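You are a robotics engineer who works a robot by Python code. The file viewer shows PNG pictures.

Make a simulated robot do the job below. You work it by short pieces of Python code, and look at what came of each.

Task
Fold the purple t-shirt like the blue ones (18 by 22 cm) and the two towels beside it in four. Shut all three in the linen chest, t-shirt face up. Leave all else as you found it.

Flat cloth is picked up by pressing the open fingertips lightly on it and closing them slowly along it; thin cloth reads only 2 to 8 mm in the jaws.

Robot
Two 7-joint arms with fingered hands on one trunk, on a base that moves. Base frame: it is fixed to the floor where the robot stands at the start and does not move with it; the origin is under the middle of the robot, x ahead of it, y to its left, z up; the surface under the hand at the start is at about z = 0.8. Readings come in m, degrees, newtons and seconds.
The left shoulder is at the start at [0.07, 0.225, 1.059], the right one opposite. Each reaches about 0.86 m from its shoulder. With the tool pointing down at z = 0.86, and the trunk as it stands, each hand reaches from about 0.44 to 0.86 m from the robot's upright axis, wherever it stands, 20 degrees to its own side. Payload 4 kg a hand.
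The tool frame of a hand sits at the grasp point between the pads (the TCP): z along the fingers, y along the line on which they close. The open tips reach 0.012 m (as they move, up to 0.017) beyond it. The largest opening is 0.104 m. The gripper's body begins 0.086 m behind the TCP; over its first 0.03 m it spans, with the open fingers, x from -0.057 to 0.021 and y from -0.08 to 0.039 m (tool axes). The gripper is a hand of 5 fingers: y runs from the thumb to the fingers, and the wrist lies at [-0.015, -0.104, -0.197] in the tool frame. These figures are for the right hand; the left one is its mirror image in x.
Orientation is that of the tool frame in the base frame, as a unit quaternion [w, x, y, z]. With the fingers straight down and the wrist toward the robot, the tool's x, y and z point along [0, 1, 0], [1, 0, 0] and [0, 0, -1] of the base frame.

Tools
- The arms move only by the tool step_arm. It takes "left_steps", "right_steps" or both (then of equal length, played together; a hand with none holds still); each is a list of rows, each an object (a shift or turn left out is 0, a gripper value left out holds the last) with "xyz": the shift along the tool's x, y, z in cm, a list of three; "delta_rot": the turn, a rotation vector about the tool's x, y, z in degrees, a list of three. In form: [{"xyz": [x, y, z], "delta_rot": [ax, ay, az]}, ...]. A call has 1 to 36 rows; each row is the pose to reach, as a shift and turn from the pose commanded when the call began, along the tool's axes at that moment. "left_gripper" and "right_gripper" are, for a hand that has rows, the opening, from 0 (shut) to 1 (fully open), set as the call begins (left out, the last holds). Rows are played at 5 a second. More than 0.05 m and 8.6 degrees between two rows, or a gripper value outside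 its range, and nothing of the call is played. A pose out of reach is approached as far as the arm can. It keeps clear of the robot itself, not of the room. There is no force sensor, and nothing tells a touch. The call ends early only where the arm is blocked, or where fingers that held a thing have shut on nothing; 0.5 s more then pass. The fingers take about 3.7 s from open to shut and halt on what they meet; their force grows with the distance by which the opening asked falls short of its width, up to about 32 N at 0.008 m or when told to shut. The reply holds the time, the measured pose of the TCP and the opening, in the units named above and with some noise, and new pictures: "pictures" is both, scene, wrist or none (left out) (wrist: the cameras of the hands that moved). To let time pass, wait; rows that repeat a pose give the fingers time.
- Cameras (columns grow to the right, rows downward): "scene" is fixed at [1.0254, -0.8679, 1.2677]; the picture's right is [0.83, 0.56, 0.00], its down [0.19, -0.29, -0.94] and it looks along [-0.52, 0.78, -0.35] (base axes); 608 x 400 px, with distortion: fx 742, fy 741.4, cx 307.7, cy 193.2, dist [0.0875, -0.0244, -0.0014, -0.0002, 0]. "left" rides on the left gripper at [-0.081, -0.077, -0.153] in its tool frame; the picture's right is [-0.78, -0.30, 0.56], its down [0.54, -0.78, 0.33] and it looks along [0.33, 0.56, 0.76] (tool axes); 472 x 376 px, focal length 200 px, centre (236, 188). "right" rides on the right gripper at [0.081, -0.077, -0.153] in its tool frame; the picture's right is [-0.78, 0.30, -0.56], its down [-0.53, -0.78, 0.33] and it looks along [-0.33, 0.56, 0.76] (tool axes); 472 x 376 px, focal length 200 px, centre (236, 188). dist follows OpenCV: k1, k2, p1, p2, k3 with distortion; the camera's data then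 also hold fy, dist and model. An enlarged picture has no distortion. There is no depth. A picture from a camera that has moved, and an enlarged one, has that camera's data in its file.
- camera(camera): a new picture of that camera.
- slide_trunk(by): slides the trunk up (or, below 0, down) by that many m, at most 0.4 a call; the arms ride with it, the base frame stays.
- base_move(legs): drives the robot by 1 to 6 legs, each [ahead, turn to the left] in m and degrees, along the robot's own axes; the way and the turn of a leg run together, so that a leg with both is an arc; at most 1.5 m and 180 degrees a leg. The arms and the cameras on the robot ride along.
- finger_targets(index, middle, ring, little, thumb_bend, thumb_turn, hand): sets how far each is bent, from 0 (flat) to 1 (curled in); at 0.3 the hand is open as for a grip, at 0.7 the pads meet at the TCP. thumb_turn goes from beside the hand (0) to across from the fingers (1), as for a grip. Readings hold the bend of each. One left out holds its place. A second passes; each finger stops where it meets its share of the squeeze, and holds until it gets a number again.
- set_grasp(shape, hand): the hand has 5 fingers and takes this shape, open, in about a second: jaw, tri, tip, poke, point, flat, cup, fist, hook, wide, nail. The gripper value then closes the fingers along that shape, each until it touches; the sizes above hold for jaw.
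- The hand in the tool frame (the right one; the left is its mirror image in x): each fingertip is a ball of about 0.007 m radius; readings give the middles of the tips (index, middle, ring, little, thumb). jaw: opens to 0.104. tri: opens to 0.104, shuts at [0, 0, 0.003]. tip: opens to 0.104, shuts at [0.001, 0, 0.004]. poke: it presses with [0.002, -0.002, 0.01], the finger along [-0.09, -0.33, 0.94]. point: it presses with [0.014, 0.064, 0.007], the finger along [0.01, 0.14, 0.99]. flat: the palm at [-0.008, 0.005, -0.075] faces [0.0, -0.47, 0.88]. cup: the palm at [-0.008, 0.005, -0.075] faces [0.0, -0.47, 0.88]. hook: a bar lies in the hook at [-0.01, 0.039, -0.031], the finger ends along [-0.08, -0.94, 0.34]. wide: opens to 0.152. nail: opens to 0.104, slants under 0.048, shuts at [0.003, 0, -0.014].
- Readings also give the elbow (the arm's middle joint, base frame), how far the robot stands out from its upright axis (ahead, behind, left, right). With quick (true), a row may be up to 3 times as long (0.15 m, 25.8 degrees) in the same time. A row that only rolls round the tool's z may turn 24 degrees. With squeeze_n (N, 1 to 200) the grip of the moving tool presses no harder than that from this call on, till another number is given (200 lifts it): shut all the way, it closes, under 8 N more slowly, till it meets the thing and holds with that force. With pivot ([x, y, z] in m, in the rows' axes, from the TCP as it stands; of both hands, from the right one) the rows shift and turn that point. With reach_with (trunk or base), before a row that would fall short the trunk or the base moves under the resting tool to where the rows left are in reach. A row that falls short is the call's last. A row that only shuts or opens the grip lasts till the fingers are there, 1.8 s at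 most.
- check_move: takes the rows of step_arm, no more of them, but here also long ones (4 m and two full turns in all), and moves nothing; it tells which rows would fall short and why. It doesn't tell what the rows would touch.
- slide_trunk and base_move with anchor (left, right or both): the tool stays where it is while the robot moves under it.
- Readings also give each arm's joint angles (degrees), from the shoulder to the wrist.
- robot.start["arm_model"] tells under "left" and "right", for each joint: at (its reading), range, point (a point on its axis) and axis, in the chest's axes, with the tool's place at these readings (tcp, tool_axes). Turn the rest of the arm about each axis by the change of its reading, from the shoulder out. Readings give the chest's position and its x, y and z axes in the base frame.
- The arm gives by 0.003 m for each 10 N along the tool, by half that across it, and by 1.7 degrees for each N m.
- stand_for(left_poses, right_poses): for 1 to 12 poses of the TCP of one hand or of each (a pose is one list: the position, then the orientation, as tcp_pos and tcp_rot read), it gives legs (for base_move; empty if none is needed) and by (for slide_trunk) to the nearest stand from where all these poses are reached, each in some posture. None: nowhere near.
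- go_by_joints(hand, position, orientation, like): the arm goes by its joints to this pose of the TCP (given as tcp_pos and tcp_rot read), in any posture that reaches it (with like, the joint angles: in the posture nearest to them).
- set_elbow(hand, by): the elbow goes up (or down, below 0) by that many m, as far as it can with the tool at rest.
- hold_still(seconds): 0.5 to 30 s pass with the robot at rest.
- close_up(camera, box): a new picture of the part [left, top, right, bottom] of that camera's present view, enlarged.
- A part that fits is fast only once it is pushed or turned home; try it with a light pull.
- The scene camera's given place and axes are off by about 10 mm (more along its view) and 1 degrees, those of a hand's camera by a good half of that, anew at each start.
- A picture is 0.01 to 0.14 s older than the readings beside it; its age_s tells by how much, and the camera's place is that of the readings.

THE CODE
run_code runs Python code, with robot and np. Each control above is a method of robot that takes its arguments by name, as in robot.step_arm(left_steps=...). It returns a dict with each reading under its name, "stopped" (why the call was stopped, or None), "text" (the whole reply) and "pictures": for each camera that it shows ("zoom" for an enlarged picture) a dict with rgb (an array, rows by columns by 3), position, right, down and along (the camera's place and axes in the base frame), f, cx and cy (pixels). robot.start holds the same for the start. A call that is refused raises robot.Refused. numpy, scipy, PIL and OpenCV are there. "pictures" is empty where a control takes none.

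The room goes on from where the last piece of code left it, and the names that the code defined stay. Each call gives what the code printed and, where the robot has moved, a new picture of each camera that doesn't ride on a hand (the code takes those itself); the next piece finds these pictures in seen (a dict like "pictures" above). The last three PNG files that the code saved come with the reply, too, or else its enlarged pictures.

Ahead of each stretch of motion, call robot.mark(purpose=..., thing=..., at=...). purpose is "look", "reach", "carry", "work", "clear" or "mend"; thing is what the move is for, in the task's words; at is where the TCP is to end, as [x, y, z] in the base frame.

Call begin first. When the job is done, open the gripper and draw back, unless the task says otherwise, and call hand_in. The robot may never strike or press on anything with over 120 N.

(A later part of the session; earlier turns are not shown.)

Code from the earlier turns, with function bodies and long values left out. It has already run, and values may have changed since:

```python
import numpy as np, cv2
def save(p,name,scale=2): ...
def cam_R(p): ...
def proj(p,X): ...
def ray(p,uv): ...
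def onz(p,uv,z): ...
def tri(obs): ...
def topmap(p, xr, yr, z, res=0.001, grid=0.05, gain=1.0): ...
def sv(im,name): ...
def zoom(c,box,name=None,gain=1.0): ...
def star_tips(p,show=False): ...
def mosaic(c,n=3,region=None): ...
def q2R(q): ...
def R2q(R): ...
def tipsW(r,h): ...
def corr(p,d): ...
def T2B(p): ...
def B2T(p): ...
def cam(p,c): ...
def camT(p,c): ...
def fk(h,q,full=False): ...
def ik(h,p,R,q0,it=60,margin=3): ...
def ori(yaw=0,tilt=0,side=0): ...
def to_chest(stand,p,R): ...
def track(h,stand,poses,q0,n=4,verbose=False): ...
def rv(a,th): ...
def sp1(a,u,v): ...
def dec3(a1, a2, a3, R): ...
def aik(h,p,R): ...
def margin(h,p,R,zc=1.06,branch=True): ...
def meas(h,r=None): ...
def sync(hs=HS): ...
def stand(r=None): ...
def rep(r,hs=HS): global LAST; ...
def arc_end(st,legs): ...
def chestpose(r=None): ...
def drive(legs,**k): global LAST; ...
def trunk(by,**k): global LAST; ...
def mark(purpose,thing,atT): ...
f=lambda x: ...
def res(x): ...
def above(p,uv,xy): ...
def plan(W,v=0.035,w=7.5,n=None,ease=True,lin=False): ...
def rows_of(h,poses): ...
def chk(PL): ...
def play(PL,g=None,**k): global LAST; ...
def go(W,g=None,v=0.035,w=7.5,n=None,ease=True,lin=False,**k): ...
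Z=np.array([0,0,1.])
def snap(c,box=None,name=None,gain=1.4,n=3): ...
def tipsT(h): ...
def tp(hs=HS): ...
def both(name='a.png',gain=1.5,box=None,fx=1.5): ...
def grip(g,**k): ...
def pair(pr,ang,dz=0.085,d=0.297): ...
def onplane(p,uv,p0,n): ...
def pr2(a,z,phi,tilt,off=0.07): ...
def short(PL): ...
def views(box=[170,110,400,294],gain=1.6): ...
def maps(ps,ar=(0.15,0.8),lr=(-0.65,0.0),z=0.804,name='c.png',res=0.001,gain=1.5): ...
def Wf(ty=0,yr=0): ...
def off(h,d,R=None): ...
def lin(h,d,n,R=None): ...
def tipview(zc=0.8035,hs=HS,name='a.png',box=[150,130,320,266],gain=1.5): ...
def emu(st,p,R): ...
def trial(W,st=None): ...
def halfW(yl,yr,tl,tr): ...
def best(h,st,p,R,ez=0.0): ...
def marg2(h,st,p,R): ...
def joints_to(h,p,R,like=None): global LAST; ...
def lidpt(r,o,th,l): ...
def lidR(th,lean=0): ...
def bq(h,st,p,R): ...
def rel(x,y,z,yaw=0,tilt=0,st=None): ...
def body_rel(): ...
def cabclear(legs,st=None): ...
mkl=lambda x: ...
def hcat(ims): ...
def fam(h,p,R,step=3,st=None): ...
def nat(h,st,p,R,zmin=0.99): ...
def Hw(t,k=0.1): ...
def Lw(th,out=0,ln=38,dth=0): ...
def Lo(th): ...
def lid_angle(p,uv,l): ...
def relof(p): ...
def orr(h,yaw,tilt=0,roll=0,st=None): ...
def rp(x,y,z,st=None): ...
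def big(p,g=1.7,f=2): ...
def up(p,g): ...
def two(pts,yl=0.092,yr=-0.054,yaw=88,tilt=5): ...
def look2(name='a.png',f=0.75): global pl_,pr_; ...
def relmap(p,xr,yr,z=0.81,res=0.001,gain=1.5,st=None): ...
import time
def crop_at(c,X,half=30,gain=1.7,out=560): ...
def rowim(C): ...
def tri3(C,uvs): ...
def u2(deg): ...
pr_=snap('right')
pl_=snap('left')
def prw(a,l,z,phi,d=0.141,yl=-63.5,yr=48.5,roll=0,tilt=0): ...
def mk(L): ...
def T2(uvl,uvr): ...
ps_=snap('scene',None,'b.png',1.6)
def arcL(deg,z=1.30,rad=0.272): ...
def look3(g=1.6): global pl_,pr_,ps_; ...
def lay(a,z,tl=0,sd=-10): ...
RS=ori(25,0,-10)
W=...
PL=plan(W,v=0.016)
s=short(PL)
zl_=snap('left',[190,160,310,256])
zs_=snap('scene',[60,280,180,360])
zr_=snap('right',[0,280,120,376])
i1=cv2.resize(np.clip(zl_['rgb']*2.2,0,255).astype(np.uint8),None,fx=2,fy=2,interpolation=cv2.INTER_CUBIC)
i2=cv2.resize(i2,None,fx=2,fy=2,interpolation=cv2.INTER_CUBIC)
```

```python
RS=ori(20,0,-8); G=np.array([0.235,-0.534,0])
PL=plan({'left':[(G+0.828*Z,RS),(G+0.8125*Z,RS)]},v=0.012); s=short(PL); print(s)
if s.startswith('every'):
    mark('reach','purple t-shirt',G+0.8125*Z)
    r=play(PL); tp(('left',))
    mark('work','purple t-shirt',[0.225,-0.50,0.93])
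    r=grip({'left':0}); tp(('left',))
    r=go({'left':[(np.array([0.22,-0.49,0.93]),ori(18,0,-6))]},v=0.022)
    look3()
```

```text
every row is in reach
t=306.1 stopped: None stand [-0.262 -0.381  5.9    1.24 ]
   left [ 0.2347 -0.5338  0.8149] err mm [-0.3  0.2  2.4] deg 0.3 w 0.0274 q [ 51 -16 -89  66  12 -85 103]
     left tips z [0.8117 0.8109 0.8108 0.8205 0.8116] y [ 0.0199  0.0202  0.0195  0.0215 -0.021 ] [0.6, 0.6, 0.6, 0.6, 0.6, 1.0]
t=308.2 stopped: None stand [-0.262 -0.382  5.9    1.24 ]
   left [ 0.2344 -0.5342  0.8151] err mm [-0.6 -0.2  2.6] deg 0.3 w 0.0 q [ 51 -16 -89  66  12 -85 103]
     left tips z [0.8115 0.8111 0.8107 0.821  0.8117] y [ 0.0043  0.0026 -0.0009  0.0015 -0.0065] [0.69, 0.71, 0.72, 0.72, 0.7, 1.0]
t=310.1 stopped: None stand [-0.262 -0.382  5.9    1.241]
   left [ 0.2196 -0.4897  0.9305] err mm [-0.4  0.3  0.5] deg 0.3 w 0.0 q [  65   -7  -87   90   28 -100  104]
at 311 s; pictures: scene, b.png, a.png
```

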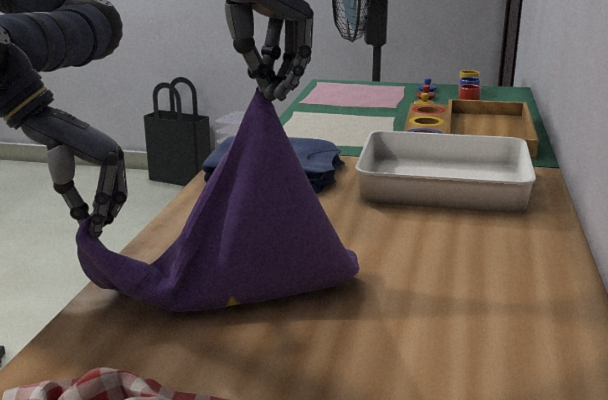

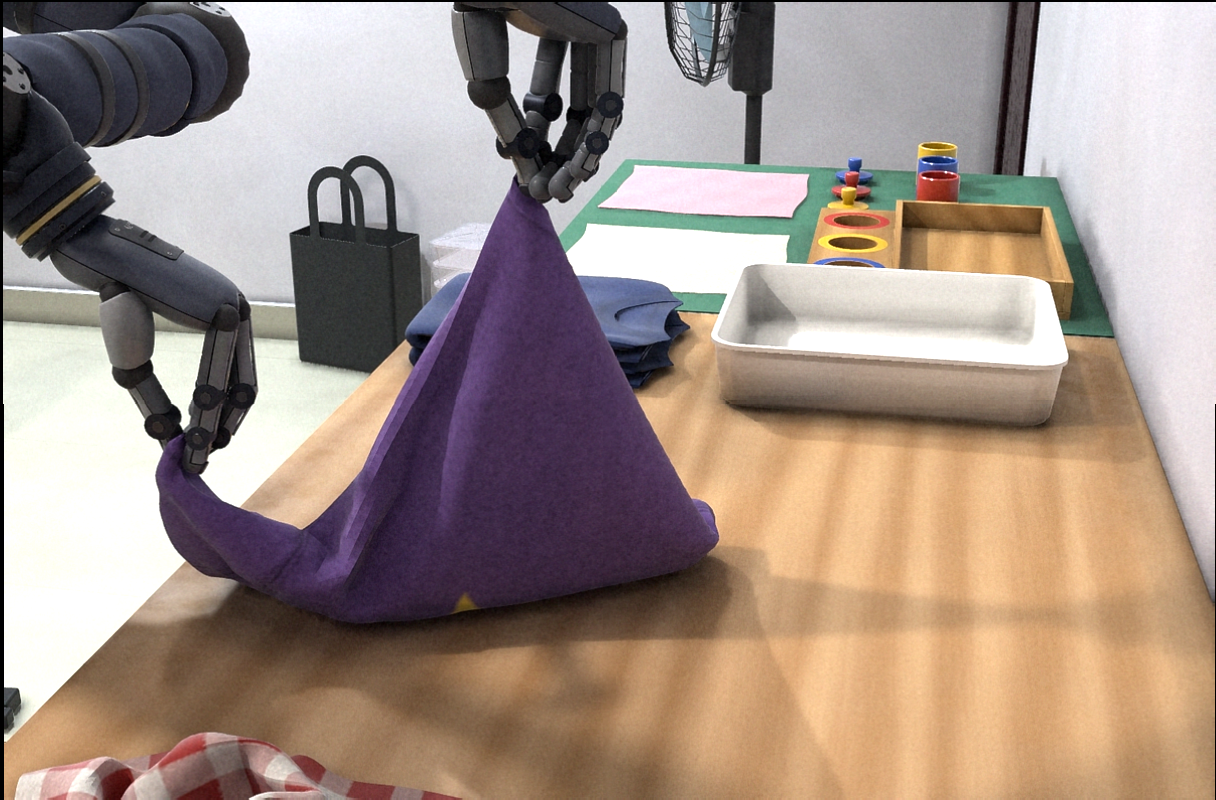

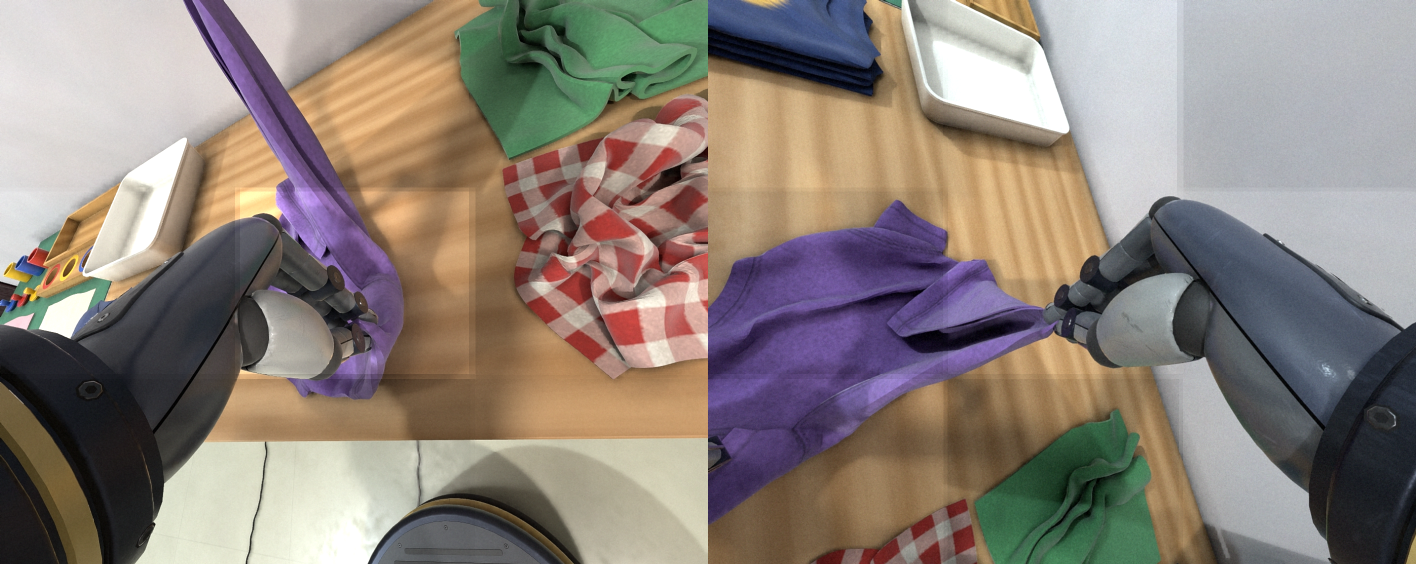

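```python
W={'left':[(np.array([0.205,-0.38,1.11]),ori(5,0,-4)),(np.array([0.27,-0.265,1.25]),ori(-12,3,0)),(np.array([0.385,-0.222,1.305]),ori(-20,10,0))],
   'right':[(np.array([0.42,-0.475,1.15]),ori(49,0)),(np.array([0.41,-0.51,1.21]),ori(47,3)),(np.array([0.39,-0.53,1.25]),ori(45,10))]}
PL=plan(W,v=0.024,w=5); s=short(PL); print(len(PL['left']),s)
print(max(np.linalg.norm(a[0]-b[0]) for a,b in zip(PL['left'],PL['right'])))
for ar_ in (-0.10,-0.06,-0.02):
    st=(ar_,-0.382+(ar_+0.262)*0.103,5.9,1.24)
    print(ar_,[(marg2('left',st,np.array([a,-0.222,z+0.06]),ori(-20,t)),marg2('right',st,np.array([a,-0.53,z]),ori(45,t))) for a,z,t in [(0.72,1.215,25),(0.69,1.17,22),(0.53,1.035,5),(0.33,0.905,0),(0.30,0.86,0),(0.33,0.825,0)]])
if s.startswith('every'):
    mark('work','purple t-shirt',W['right'][-1][0])
    r=play(PL); look3()
```

```text
25 every row is in reach
0.31291212824050146
-0.1 [(22, 29), (38, 48), (53, 50), (13, 14), (11, 14), (19, 23)]
-0.06 [(40, 52), (46, 62), (43, 40), (6, 7), (4, 8), (12, 17)]
-0.02 [(47, 62), (52, 64), (34, 31), (-1, 1), (-1, 2), (6, 11)]
t=316.1 stopped: None stand [-0.262 -0.381  5.9    1.24 ]
   left [ 0.3843 -0.2213  1.3059] err mm [-0.7  0.7  0.9] deg 0.5 w 0.0 q [101  26 -62  75  73 -80  22]
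   right [ 0.3892 -0.5301  1.2511] err mm [-0.8 -0.1  1.1] deg 0.3 w 0.0 q [108  49 -84  82 102 -64  -4]
at 318 s; pictures: scene, b.png, a.png
```

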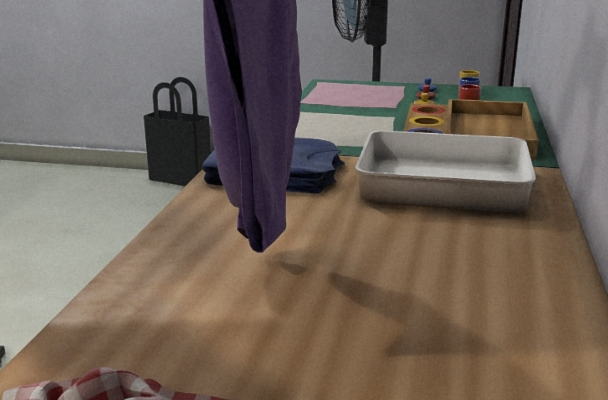

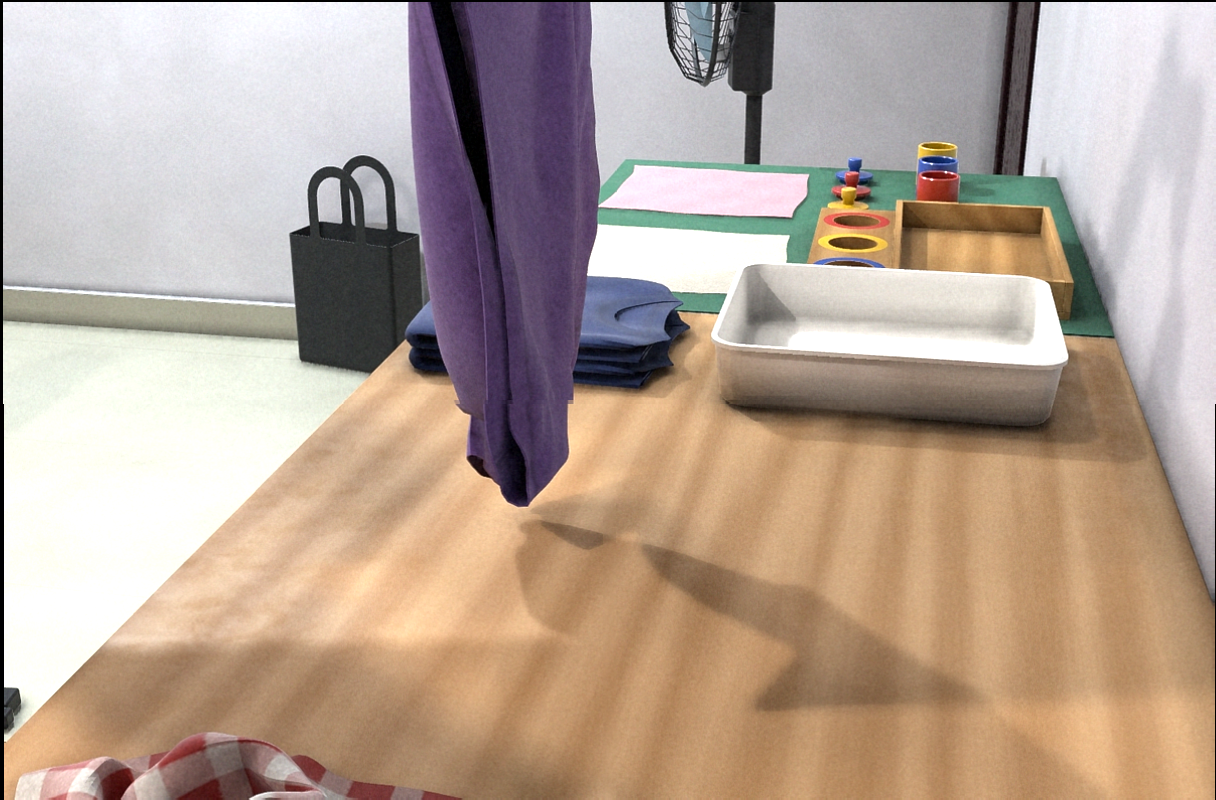

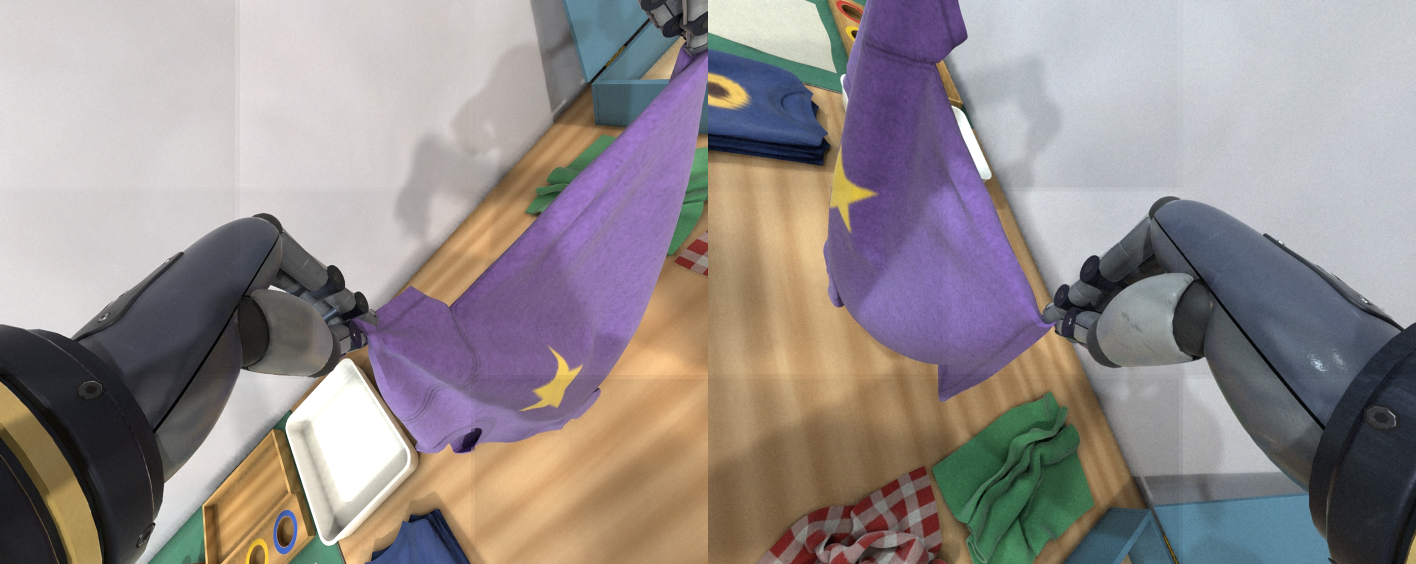

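```python
def TL(a_,b_): return tri([(pl_,np.array(a_,float)*2),(pr_,(np.array(b_,float)-[708,0])*2)])
Xa,e=TL((450,308),(936,62)); print('armpit',Xa.round(3),e,np.linalg.norm(Xa-meas('left')[0]),np.linalg.norm(Xa-meas('right')[0]))
print('cuff low',TL((412,287),(966,42)))
print('star tip hem',TL((582,365),(878,194)),TL((552,346),(842,155)))
print('hem corner',tri([(pr_,(np.array((942,400.))-[708,0])*2),(ps_,np.array((462,408.)))]))
print('sleeve tip',tri([(pl_,np.array((600,390.))*2),(ps_,np.array((525,505.)))]), tri([(pr_,(np.array((835,305.))-[708,0])*2),(ps_,np.array((525,505.)))]))
zl_=snap('left',[230,170,420,322]); sv(cv2.resize(np.clip(zl_['rgb']*2.0,0,255).astype(np.uint8),None,fx=2,fy=2,interpolation=cv2.INTER_CUBIC),'a.png')
```

```text
armpit [ 0.401 -0.276  1.226] [0.0014479595346721334, 0.0014479595346718653] 0.09841624040438034 0.2553565866770979
cuff low (array([ 0.42452391, -0.26803746,  1.24879   ]), [0.00024739255427259595, 0.000247392554272542])
star tip hem (array([ 0.35231834, -0.3235185 ,  1.10281226]), [0.015606763491608196, 0.015606763491608226]) (array([ 0.34441504, -0.31216556,  1.14123126]), [0.008191978478616609, 0.008191978478616779])
hem corner (array([ 0.40389315, -0.53508999,  0.98965734]), [0.002995343851417447, 0.002995343851417408])
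sleeve tip (array([ 0.37055512, -0.34801365,  0.83977167]), [0.013279006849604801, 0.013279006849604808]) (array([ 0.36703333, -0.31839879,  0.82380038]), [0.009627882547861816, 0.00962788254786177])
at 318 s; pictures: a.png
```

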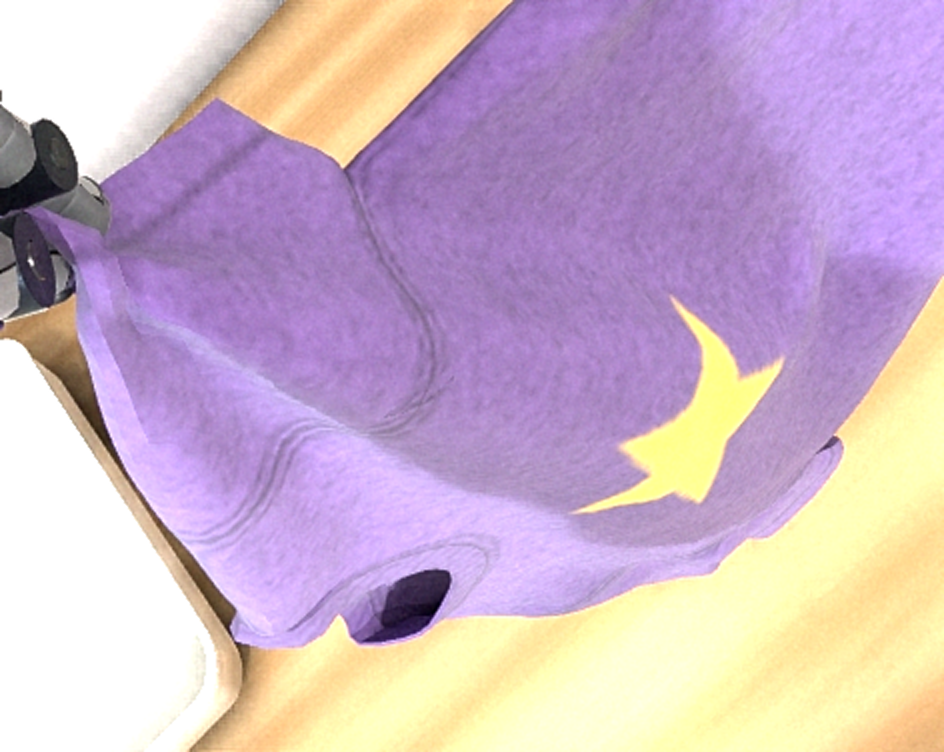

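```python
mark('work','purple t-shirt',[0.54,-0.525,1.04])
r=drive([[0.155,0]])
LH=-0.525
def pr3(a,z,phi,tilt,off=0.072,yl=-20,yr=45,lh=None):
    p=np.array([a,LH if lh is None else lh,z]); q=p+[-off*np.cos(np.radians(phi)),0.303,off*np.sin(np.radians(phi))]
    return {'left':(q,ori(yl,tilt)),'right':(p,ori(yr,tilt))}
PL=plan(mk([pr3(0.65,1.25,90,22),pr3(0.722,1.222,90,27),pr3(0.70,1.175,89,22),pr3(0.62,1.11,85,12),pr3(0.54,1.045,80,3)]),v=0.02,w=5); s=short(PL); print(len(PL['left']),s)
if s.startswith('every'):
    r=play(PL); look3(1.4)
```

```text
t=320.2 stopped: None stand [-0.108 -0.365  6.246  1.24 ]
   left [ 0.5371 -0.2015  1.3035] err mm [0. 0. 0.] deg 0.0 w 0.0 q [101  26 -62  75  73 -81  21]
   right [ 0.544  -0.5102  1.2488] err mm [0. 0. 0.] deg 0.0 w 0.0 q [108  49 -84  82 102 -64  -4]
25 left hand would fall short: row 10 (row 10: the arm is stretched; short by 0.007 m and 0.0 degrees; another posture of the arm reaches the last pose; with reach_with the robot looks for a place from which the rows are in reach)
at 320 s; pictures: scene
```

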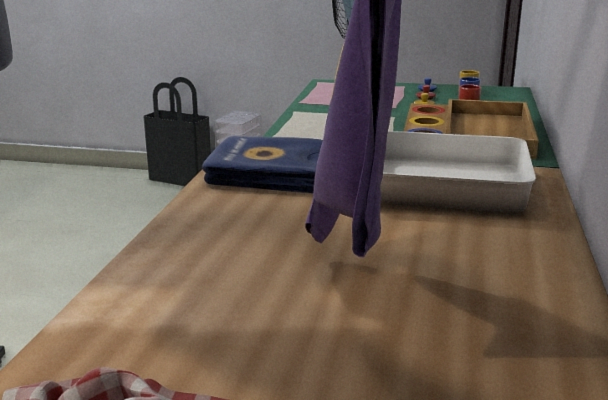

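```python
for i in range(2):
    z_=snap('scene',[240,120,480,280]); sv(np.clip(z_['rgb']*2.0,0,255).astype(np.uint8),'bc'[i]+'.png'); time.sleep(0.4)
PL=plan(mk([pr3(0.65,1.25,90,22,yl=-14),pr3(0.718,1.222,90,31,yl=-10),pr3(0.697,1.175,89,25,yl=-12),pr3(0.62,1.11,85,12),pr3(0.54,1.045,80,3)]),v=0.02,w=5); s=short(PL); print(len(PL['left']),s)
look2('a.png')
```

```text
25 every row is in reach
at 324 s; pictures: scene, b.png, c.png, a.png
```

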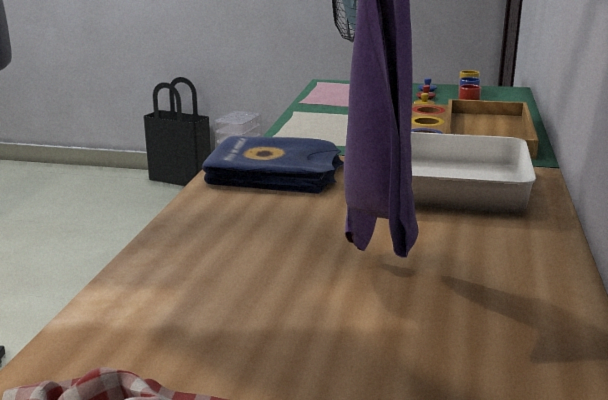

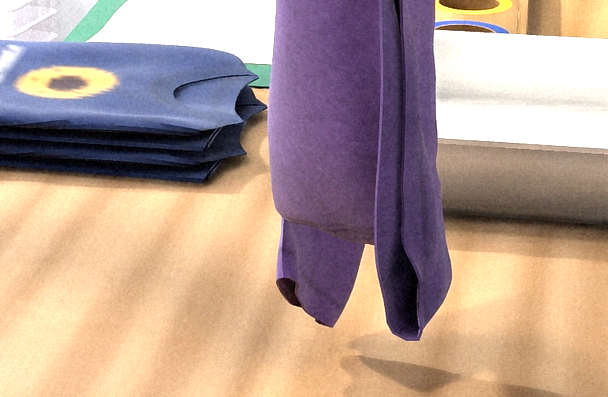

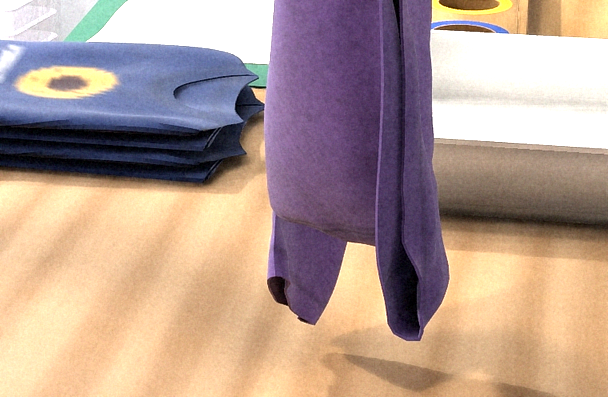

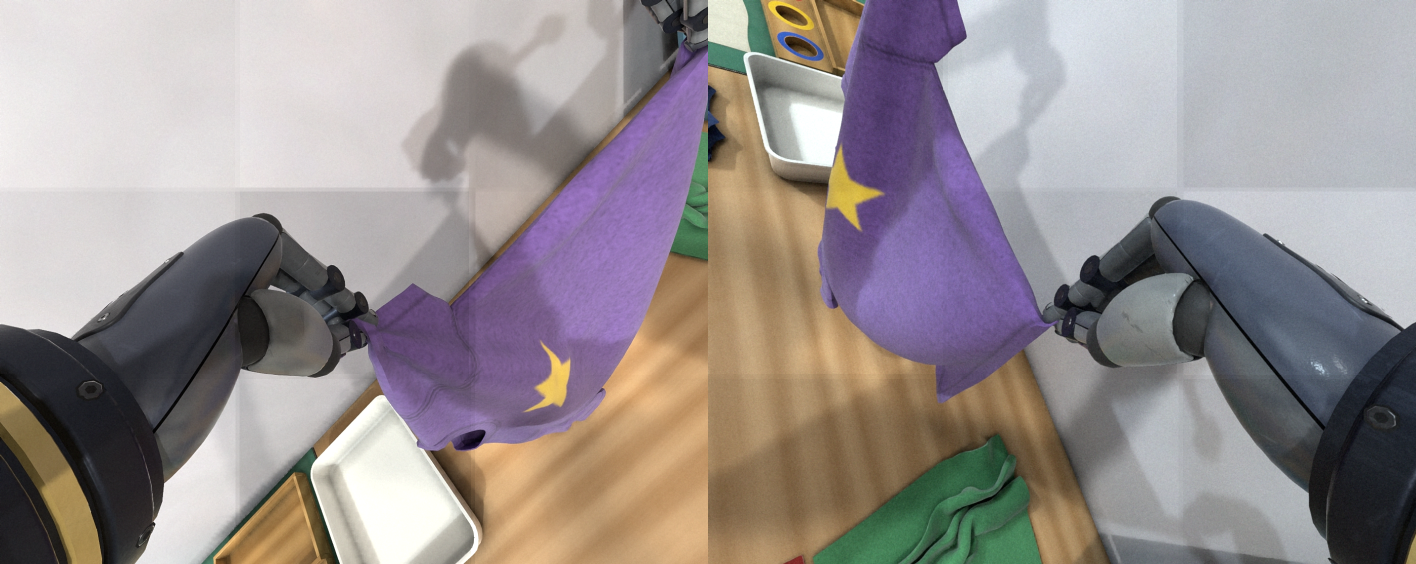

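```python
r=play(PL); ps_=snap('scene',None,'b.png',1.4); look2('a.png')
```

```text
t=329.3 stopped: None stand [-0.11  -0.366  6.238  1.241]
   left [ 0.5254 -0.2219  1.1169] err mm [-2.1  0.1  1. ] deg 0.1 w 0.0 q [ 84  29 -70  86  64 -72  29]
   right [ 0.5378 -0.5258  1.0463] err mm [-2.2 -0.8  1.3] deg 0.3 w 0.0 q [ 90  53 -91  89  93 -49  -4]
at 330 s; pictures: scene, b.png, a.png
```

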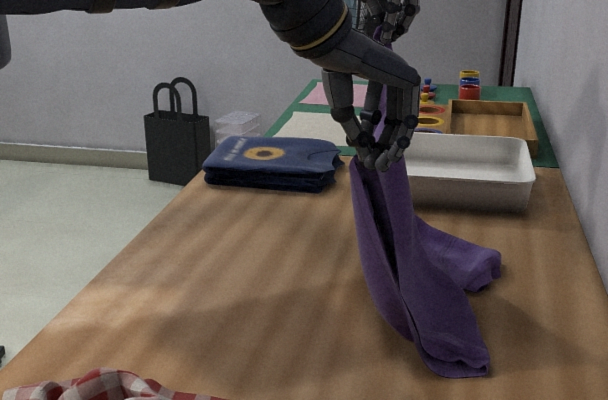

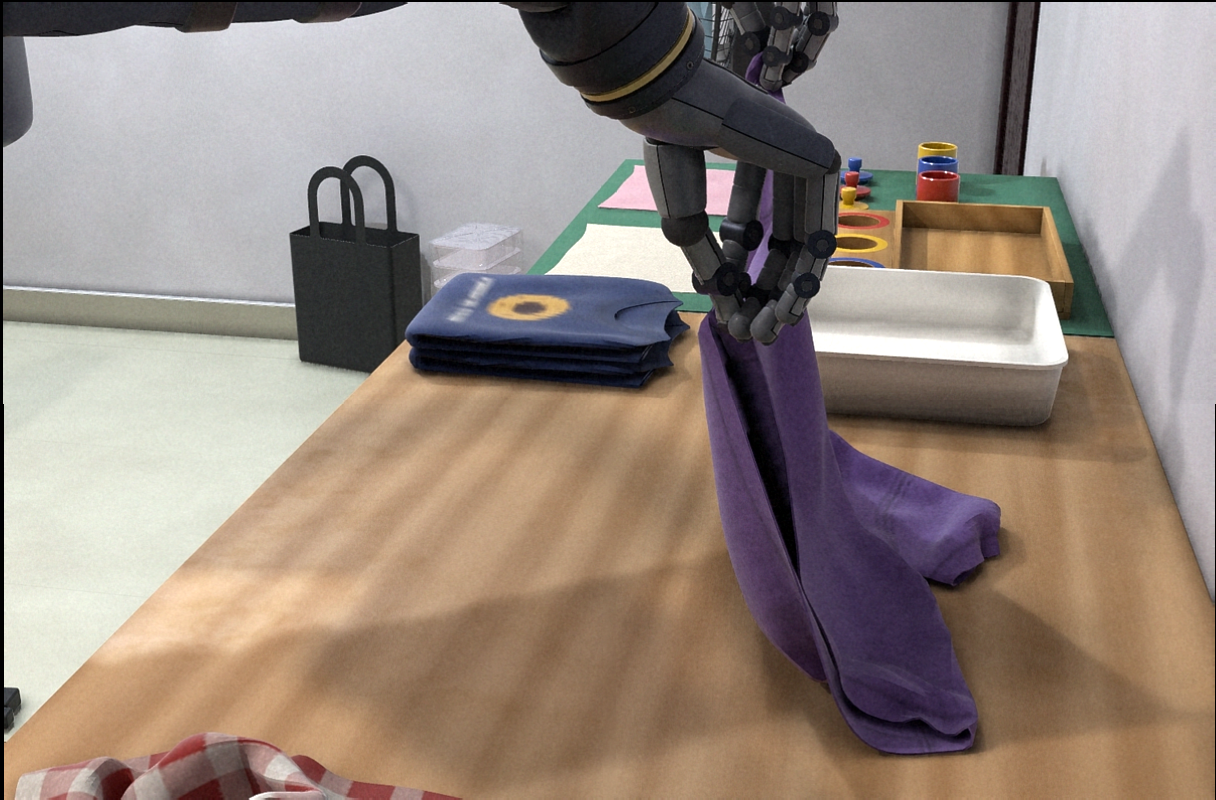

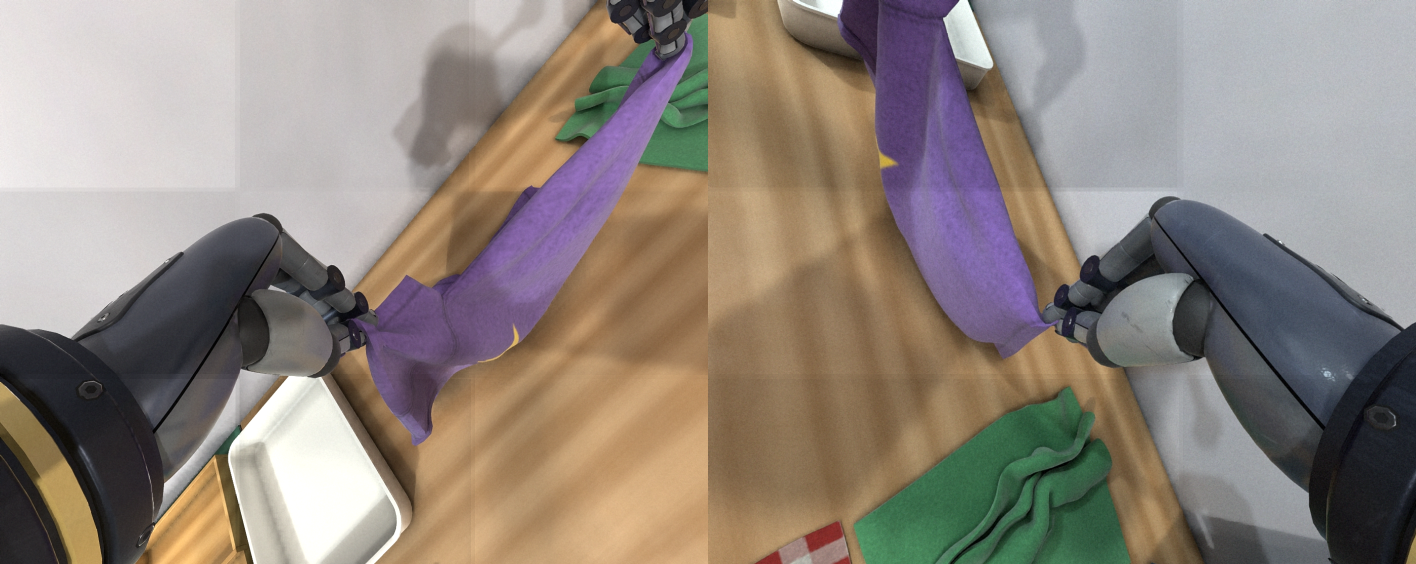

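```python
print([onz(ps_,uv,0.803).round(3) for uv in [(1000,550),(955,585),(975,745)]])
PL=plan(mk([pr3(0.44,0.985,68,0),pr3(0.375,0.935,60,0),pr3(0.335,0.905,55,0)]),v=0.02,w=5); s=short(PL); print(len(PL['left']),s)
if s.startswith('every'):
    mark('work','purple t-shirt',[0.335,LH,0.905])
    r=play(PL); ps_=snap('scene',None,'b.png',1.4); look2('a.png'); maps([ps_,pr_],ar=(0.25,0.75),lr=(-0.62,-0.05),z=0.805)
```

```text
[array([ 0.7  , -0.273,  0.803]), array([ 0.669, -0.33 ,  0.803]), array([ 0.676, -0.511,  0.803])]
16 every row is in reach
t=333.6 stopped: None stand [-0.11  -0.366  6.238  1.24 ]
   left [ 0.2919 -0.2224  0.9651] err mm [-1.8 -0.4  1.1] deg 0.1 w 0.0 q [ 64  50 -80 136  40 -76  60]
   right [ 0.3329 -0.5257  0.9063] err mm [-2.1 -0.7  1.3] deg 0.4 w 0.0 q [  73   71 -100  128   49  -40   34]
at 334 s; pictures: scene, b.png, a.png, c.png
```

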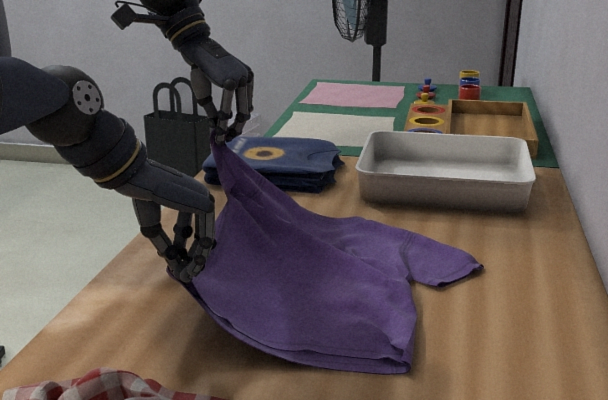

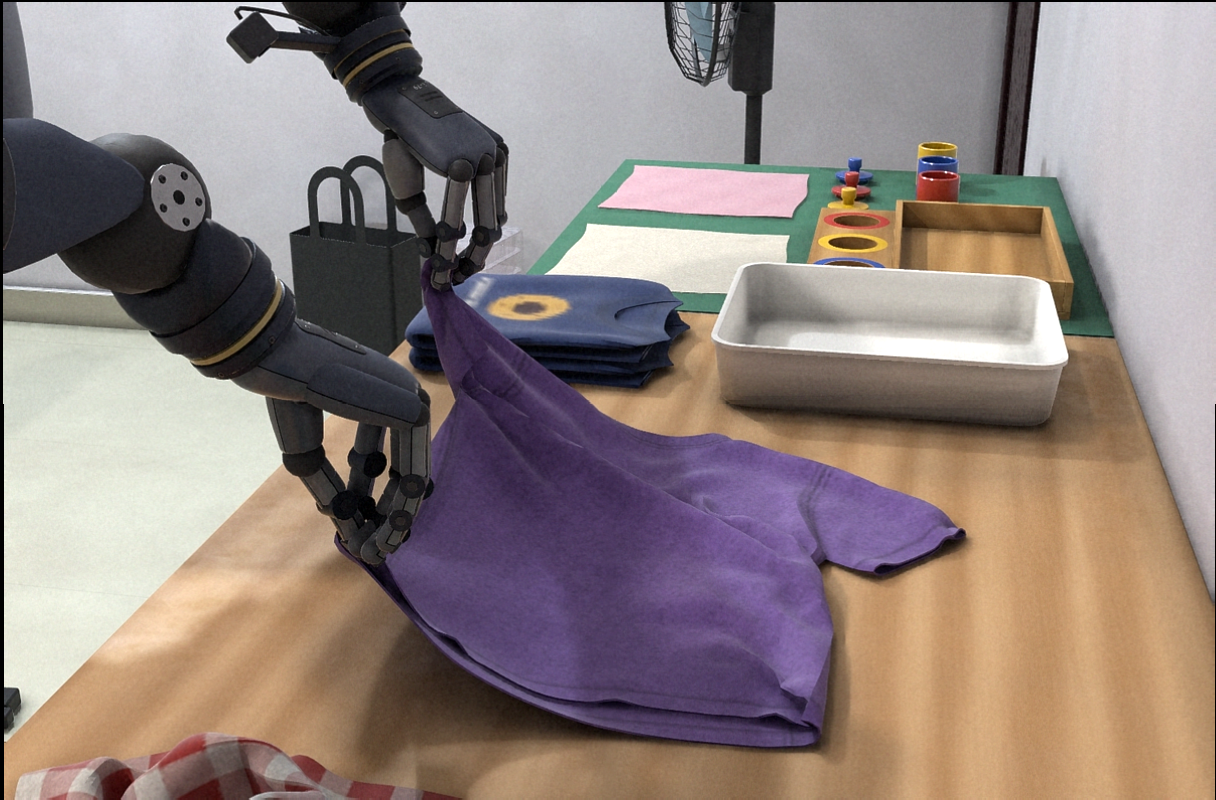

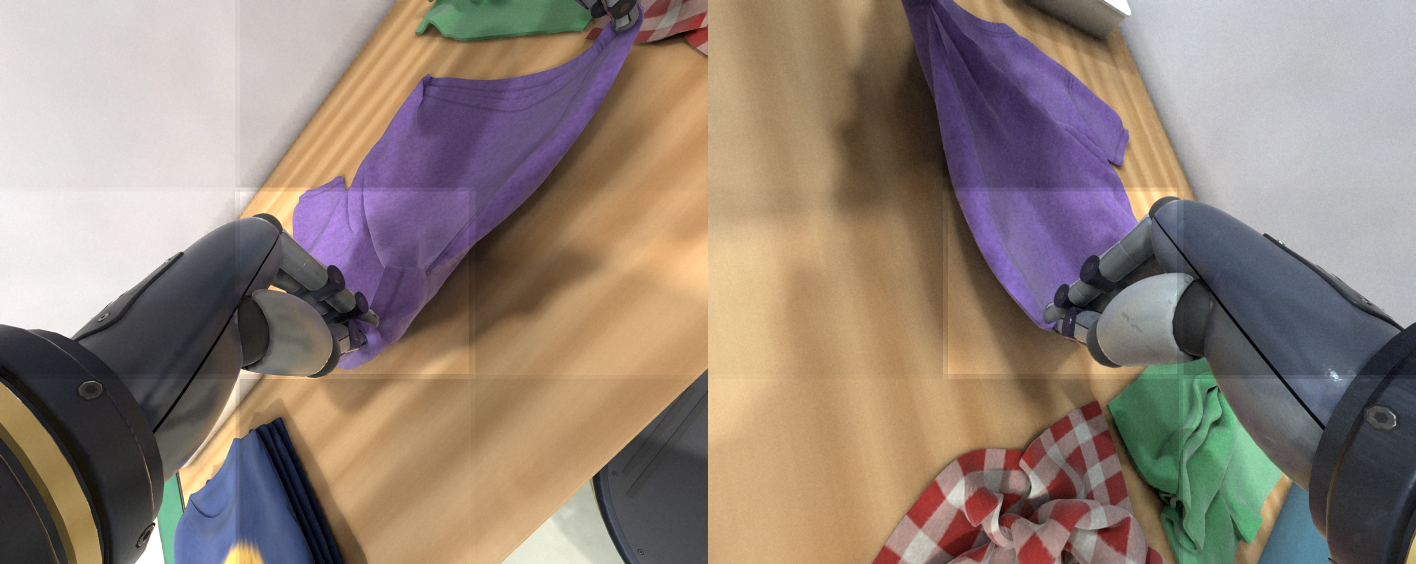

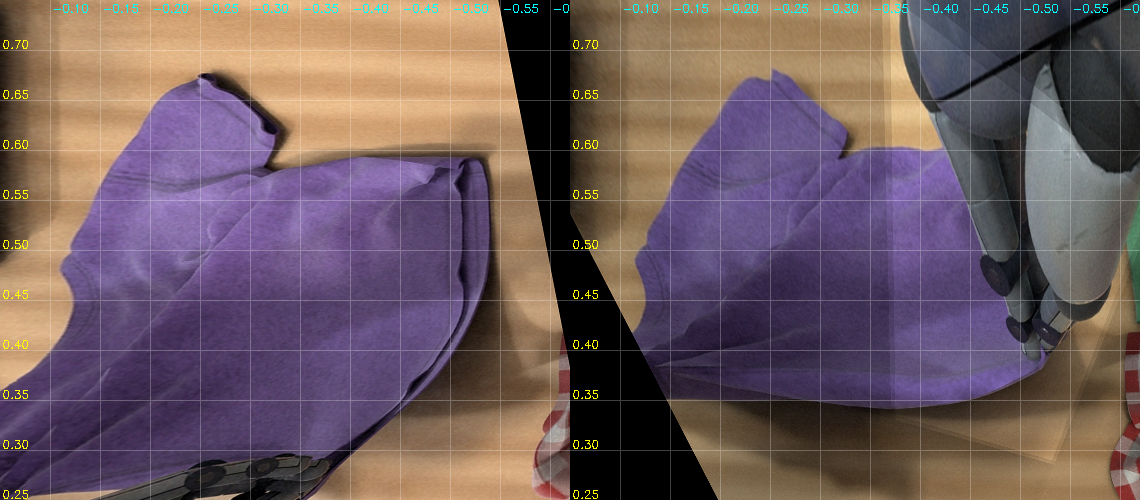

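```python
zs_=snap('scene',[300,230,510,385]); zl_=snap('left',[185,35,325,147])
sv(cv2.resize(np.clip(zs_['rgb']*2.2,0,255).astype(np.uint8),None,fx=2,fy=2,interpolation=cv2.INTER_CUBIC),'b.png')
sv(cv2.resize(np.clip(zl_['rgb']*2.0,0,255).astype(np.uint8),None,fx=2,fy=2,interpolation=cv2.INTER_CUBIC),'a.png')
maps([pl_],ar=(0.35,0.75),lr=(-0.62,-0.05),z=0.805,res=0.0007)
print('armpit',tri([(pl_,np.array((350,190.))*2),(pr_,(np.array((1114,164.))-[708,0])*2),(ps_,np.array((824,562.)))]))
print('corner',tri([(pl_,np.array((427,76.))*2),(ps_,np.array((820,735.)))]))
```

```text
armpit (array([ 0.58599092, -0.32397684,  0.80729975]), [0.009019392565333618, 0.010373237883093103, 0.0031085819588369257])
corner (array([ 0.59408184, -0.52429154,  0.80881211]), [0.00157626762042044, 0.001576267620420382])
at 334 s; pictures: b.png, a.png, c.png
```

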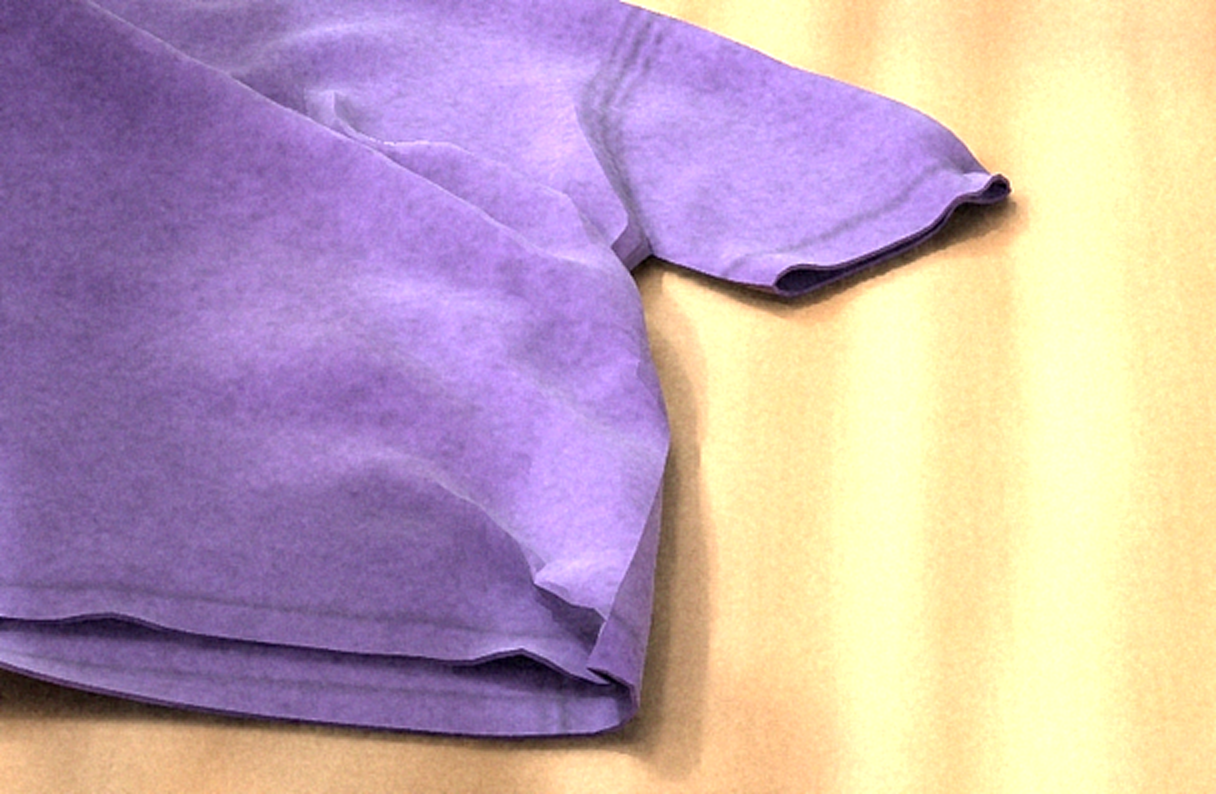

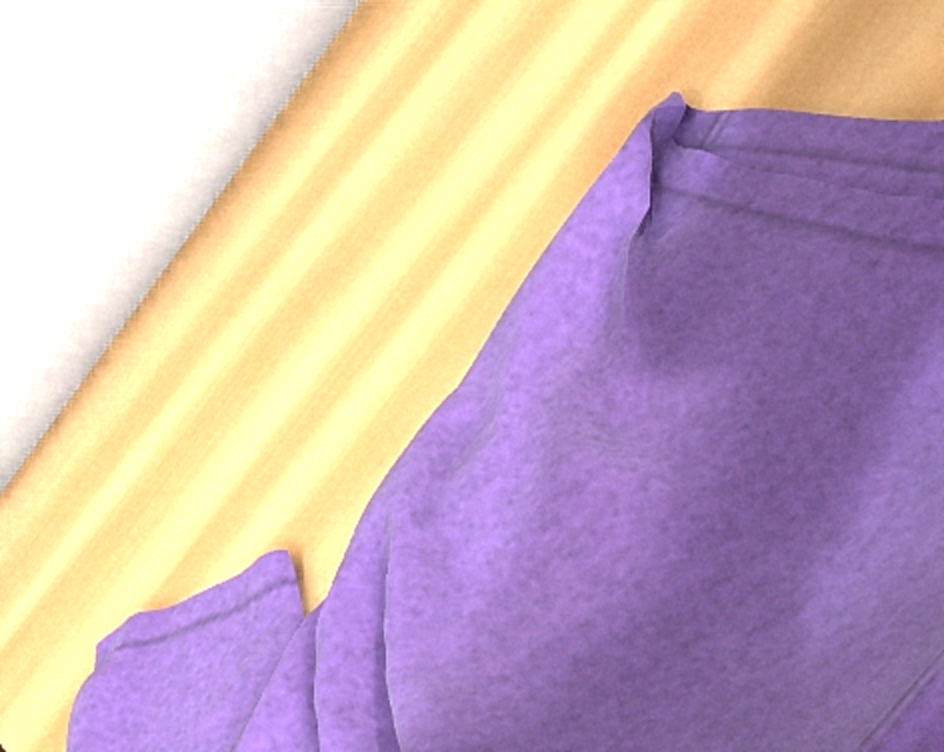

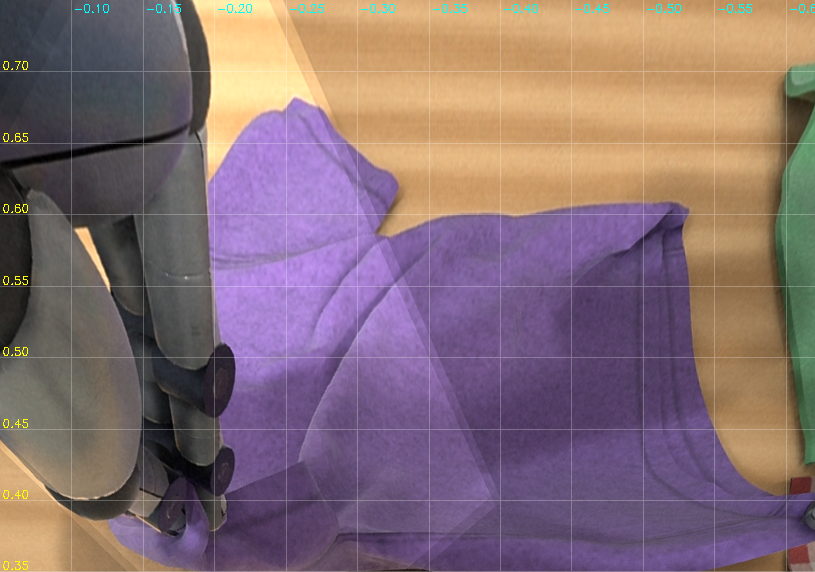

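```python
RL_=ori(-20,0); RR_=ori(45,0)
W={'left':[([0.275,-0.222,0.925],RL_),([0.33,-0.222,0.925],RL_),([0.395,-0.224,0.90],RL_),([0.445,-0.226,0.845],RL_)],
   'right':[([0.318,-0.527,0.868],RR_),([0.325,-0.528,0.856],RR_),([0.348,-0.529,0.847],RR_),([0.370,-0.530,0.833],RR_)]}
PL=plan(W,v=0.018,w=5); s=short(PL); print(len(PL['left']),s)
if s.startswith('every'):
    mark('work','purple t-shirt',W['right'][-1][0])
    r=play(PL); ps_=snap('scene',None,'b.png',1.4); look2('a.png'); maps([pr_,pl_],ar=(0.25,0.72),lr=(-0.62,-0.05),z=0.809,res=0.0008)
```

```text
16 every row is in reach
t=337.5 stopped: None stand [-0.11  -0.366  6.241  1.241]
   left [ 0.4431 -0.2259  0.8461] err mm [-1.9  0.1  1.1] deg 0.3 w 0.0 q [ 60  35 -84  95  38 -52  46]
   right [ 0.3684 -0.5304  0.8345] err mm [-1.6 -0.4  1.5] deg 0.4 w 0.0 q [  68   64 -104  114   44  -30   34]
at 337 s; pictures: scene, b.png, a.png, c.png
```

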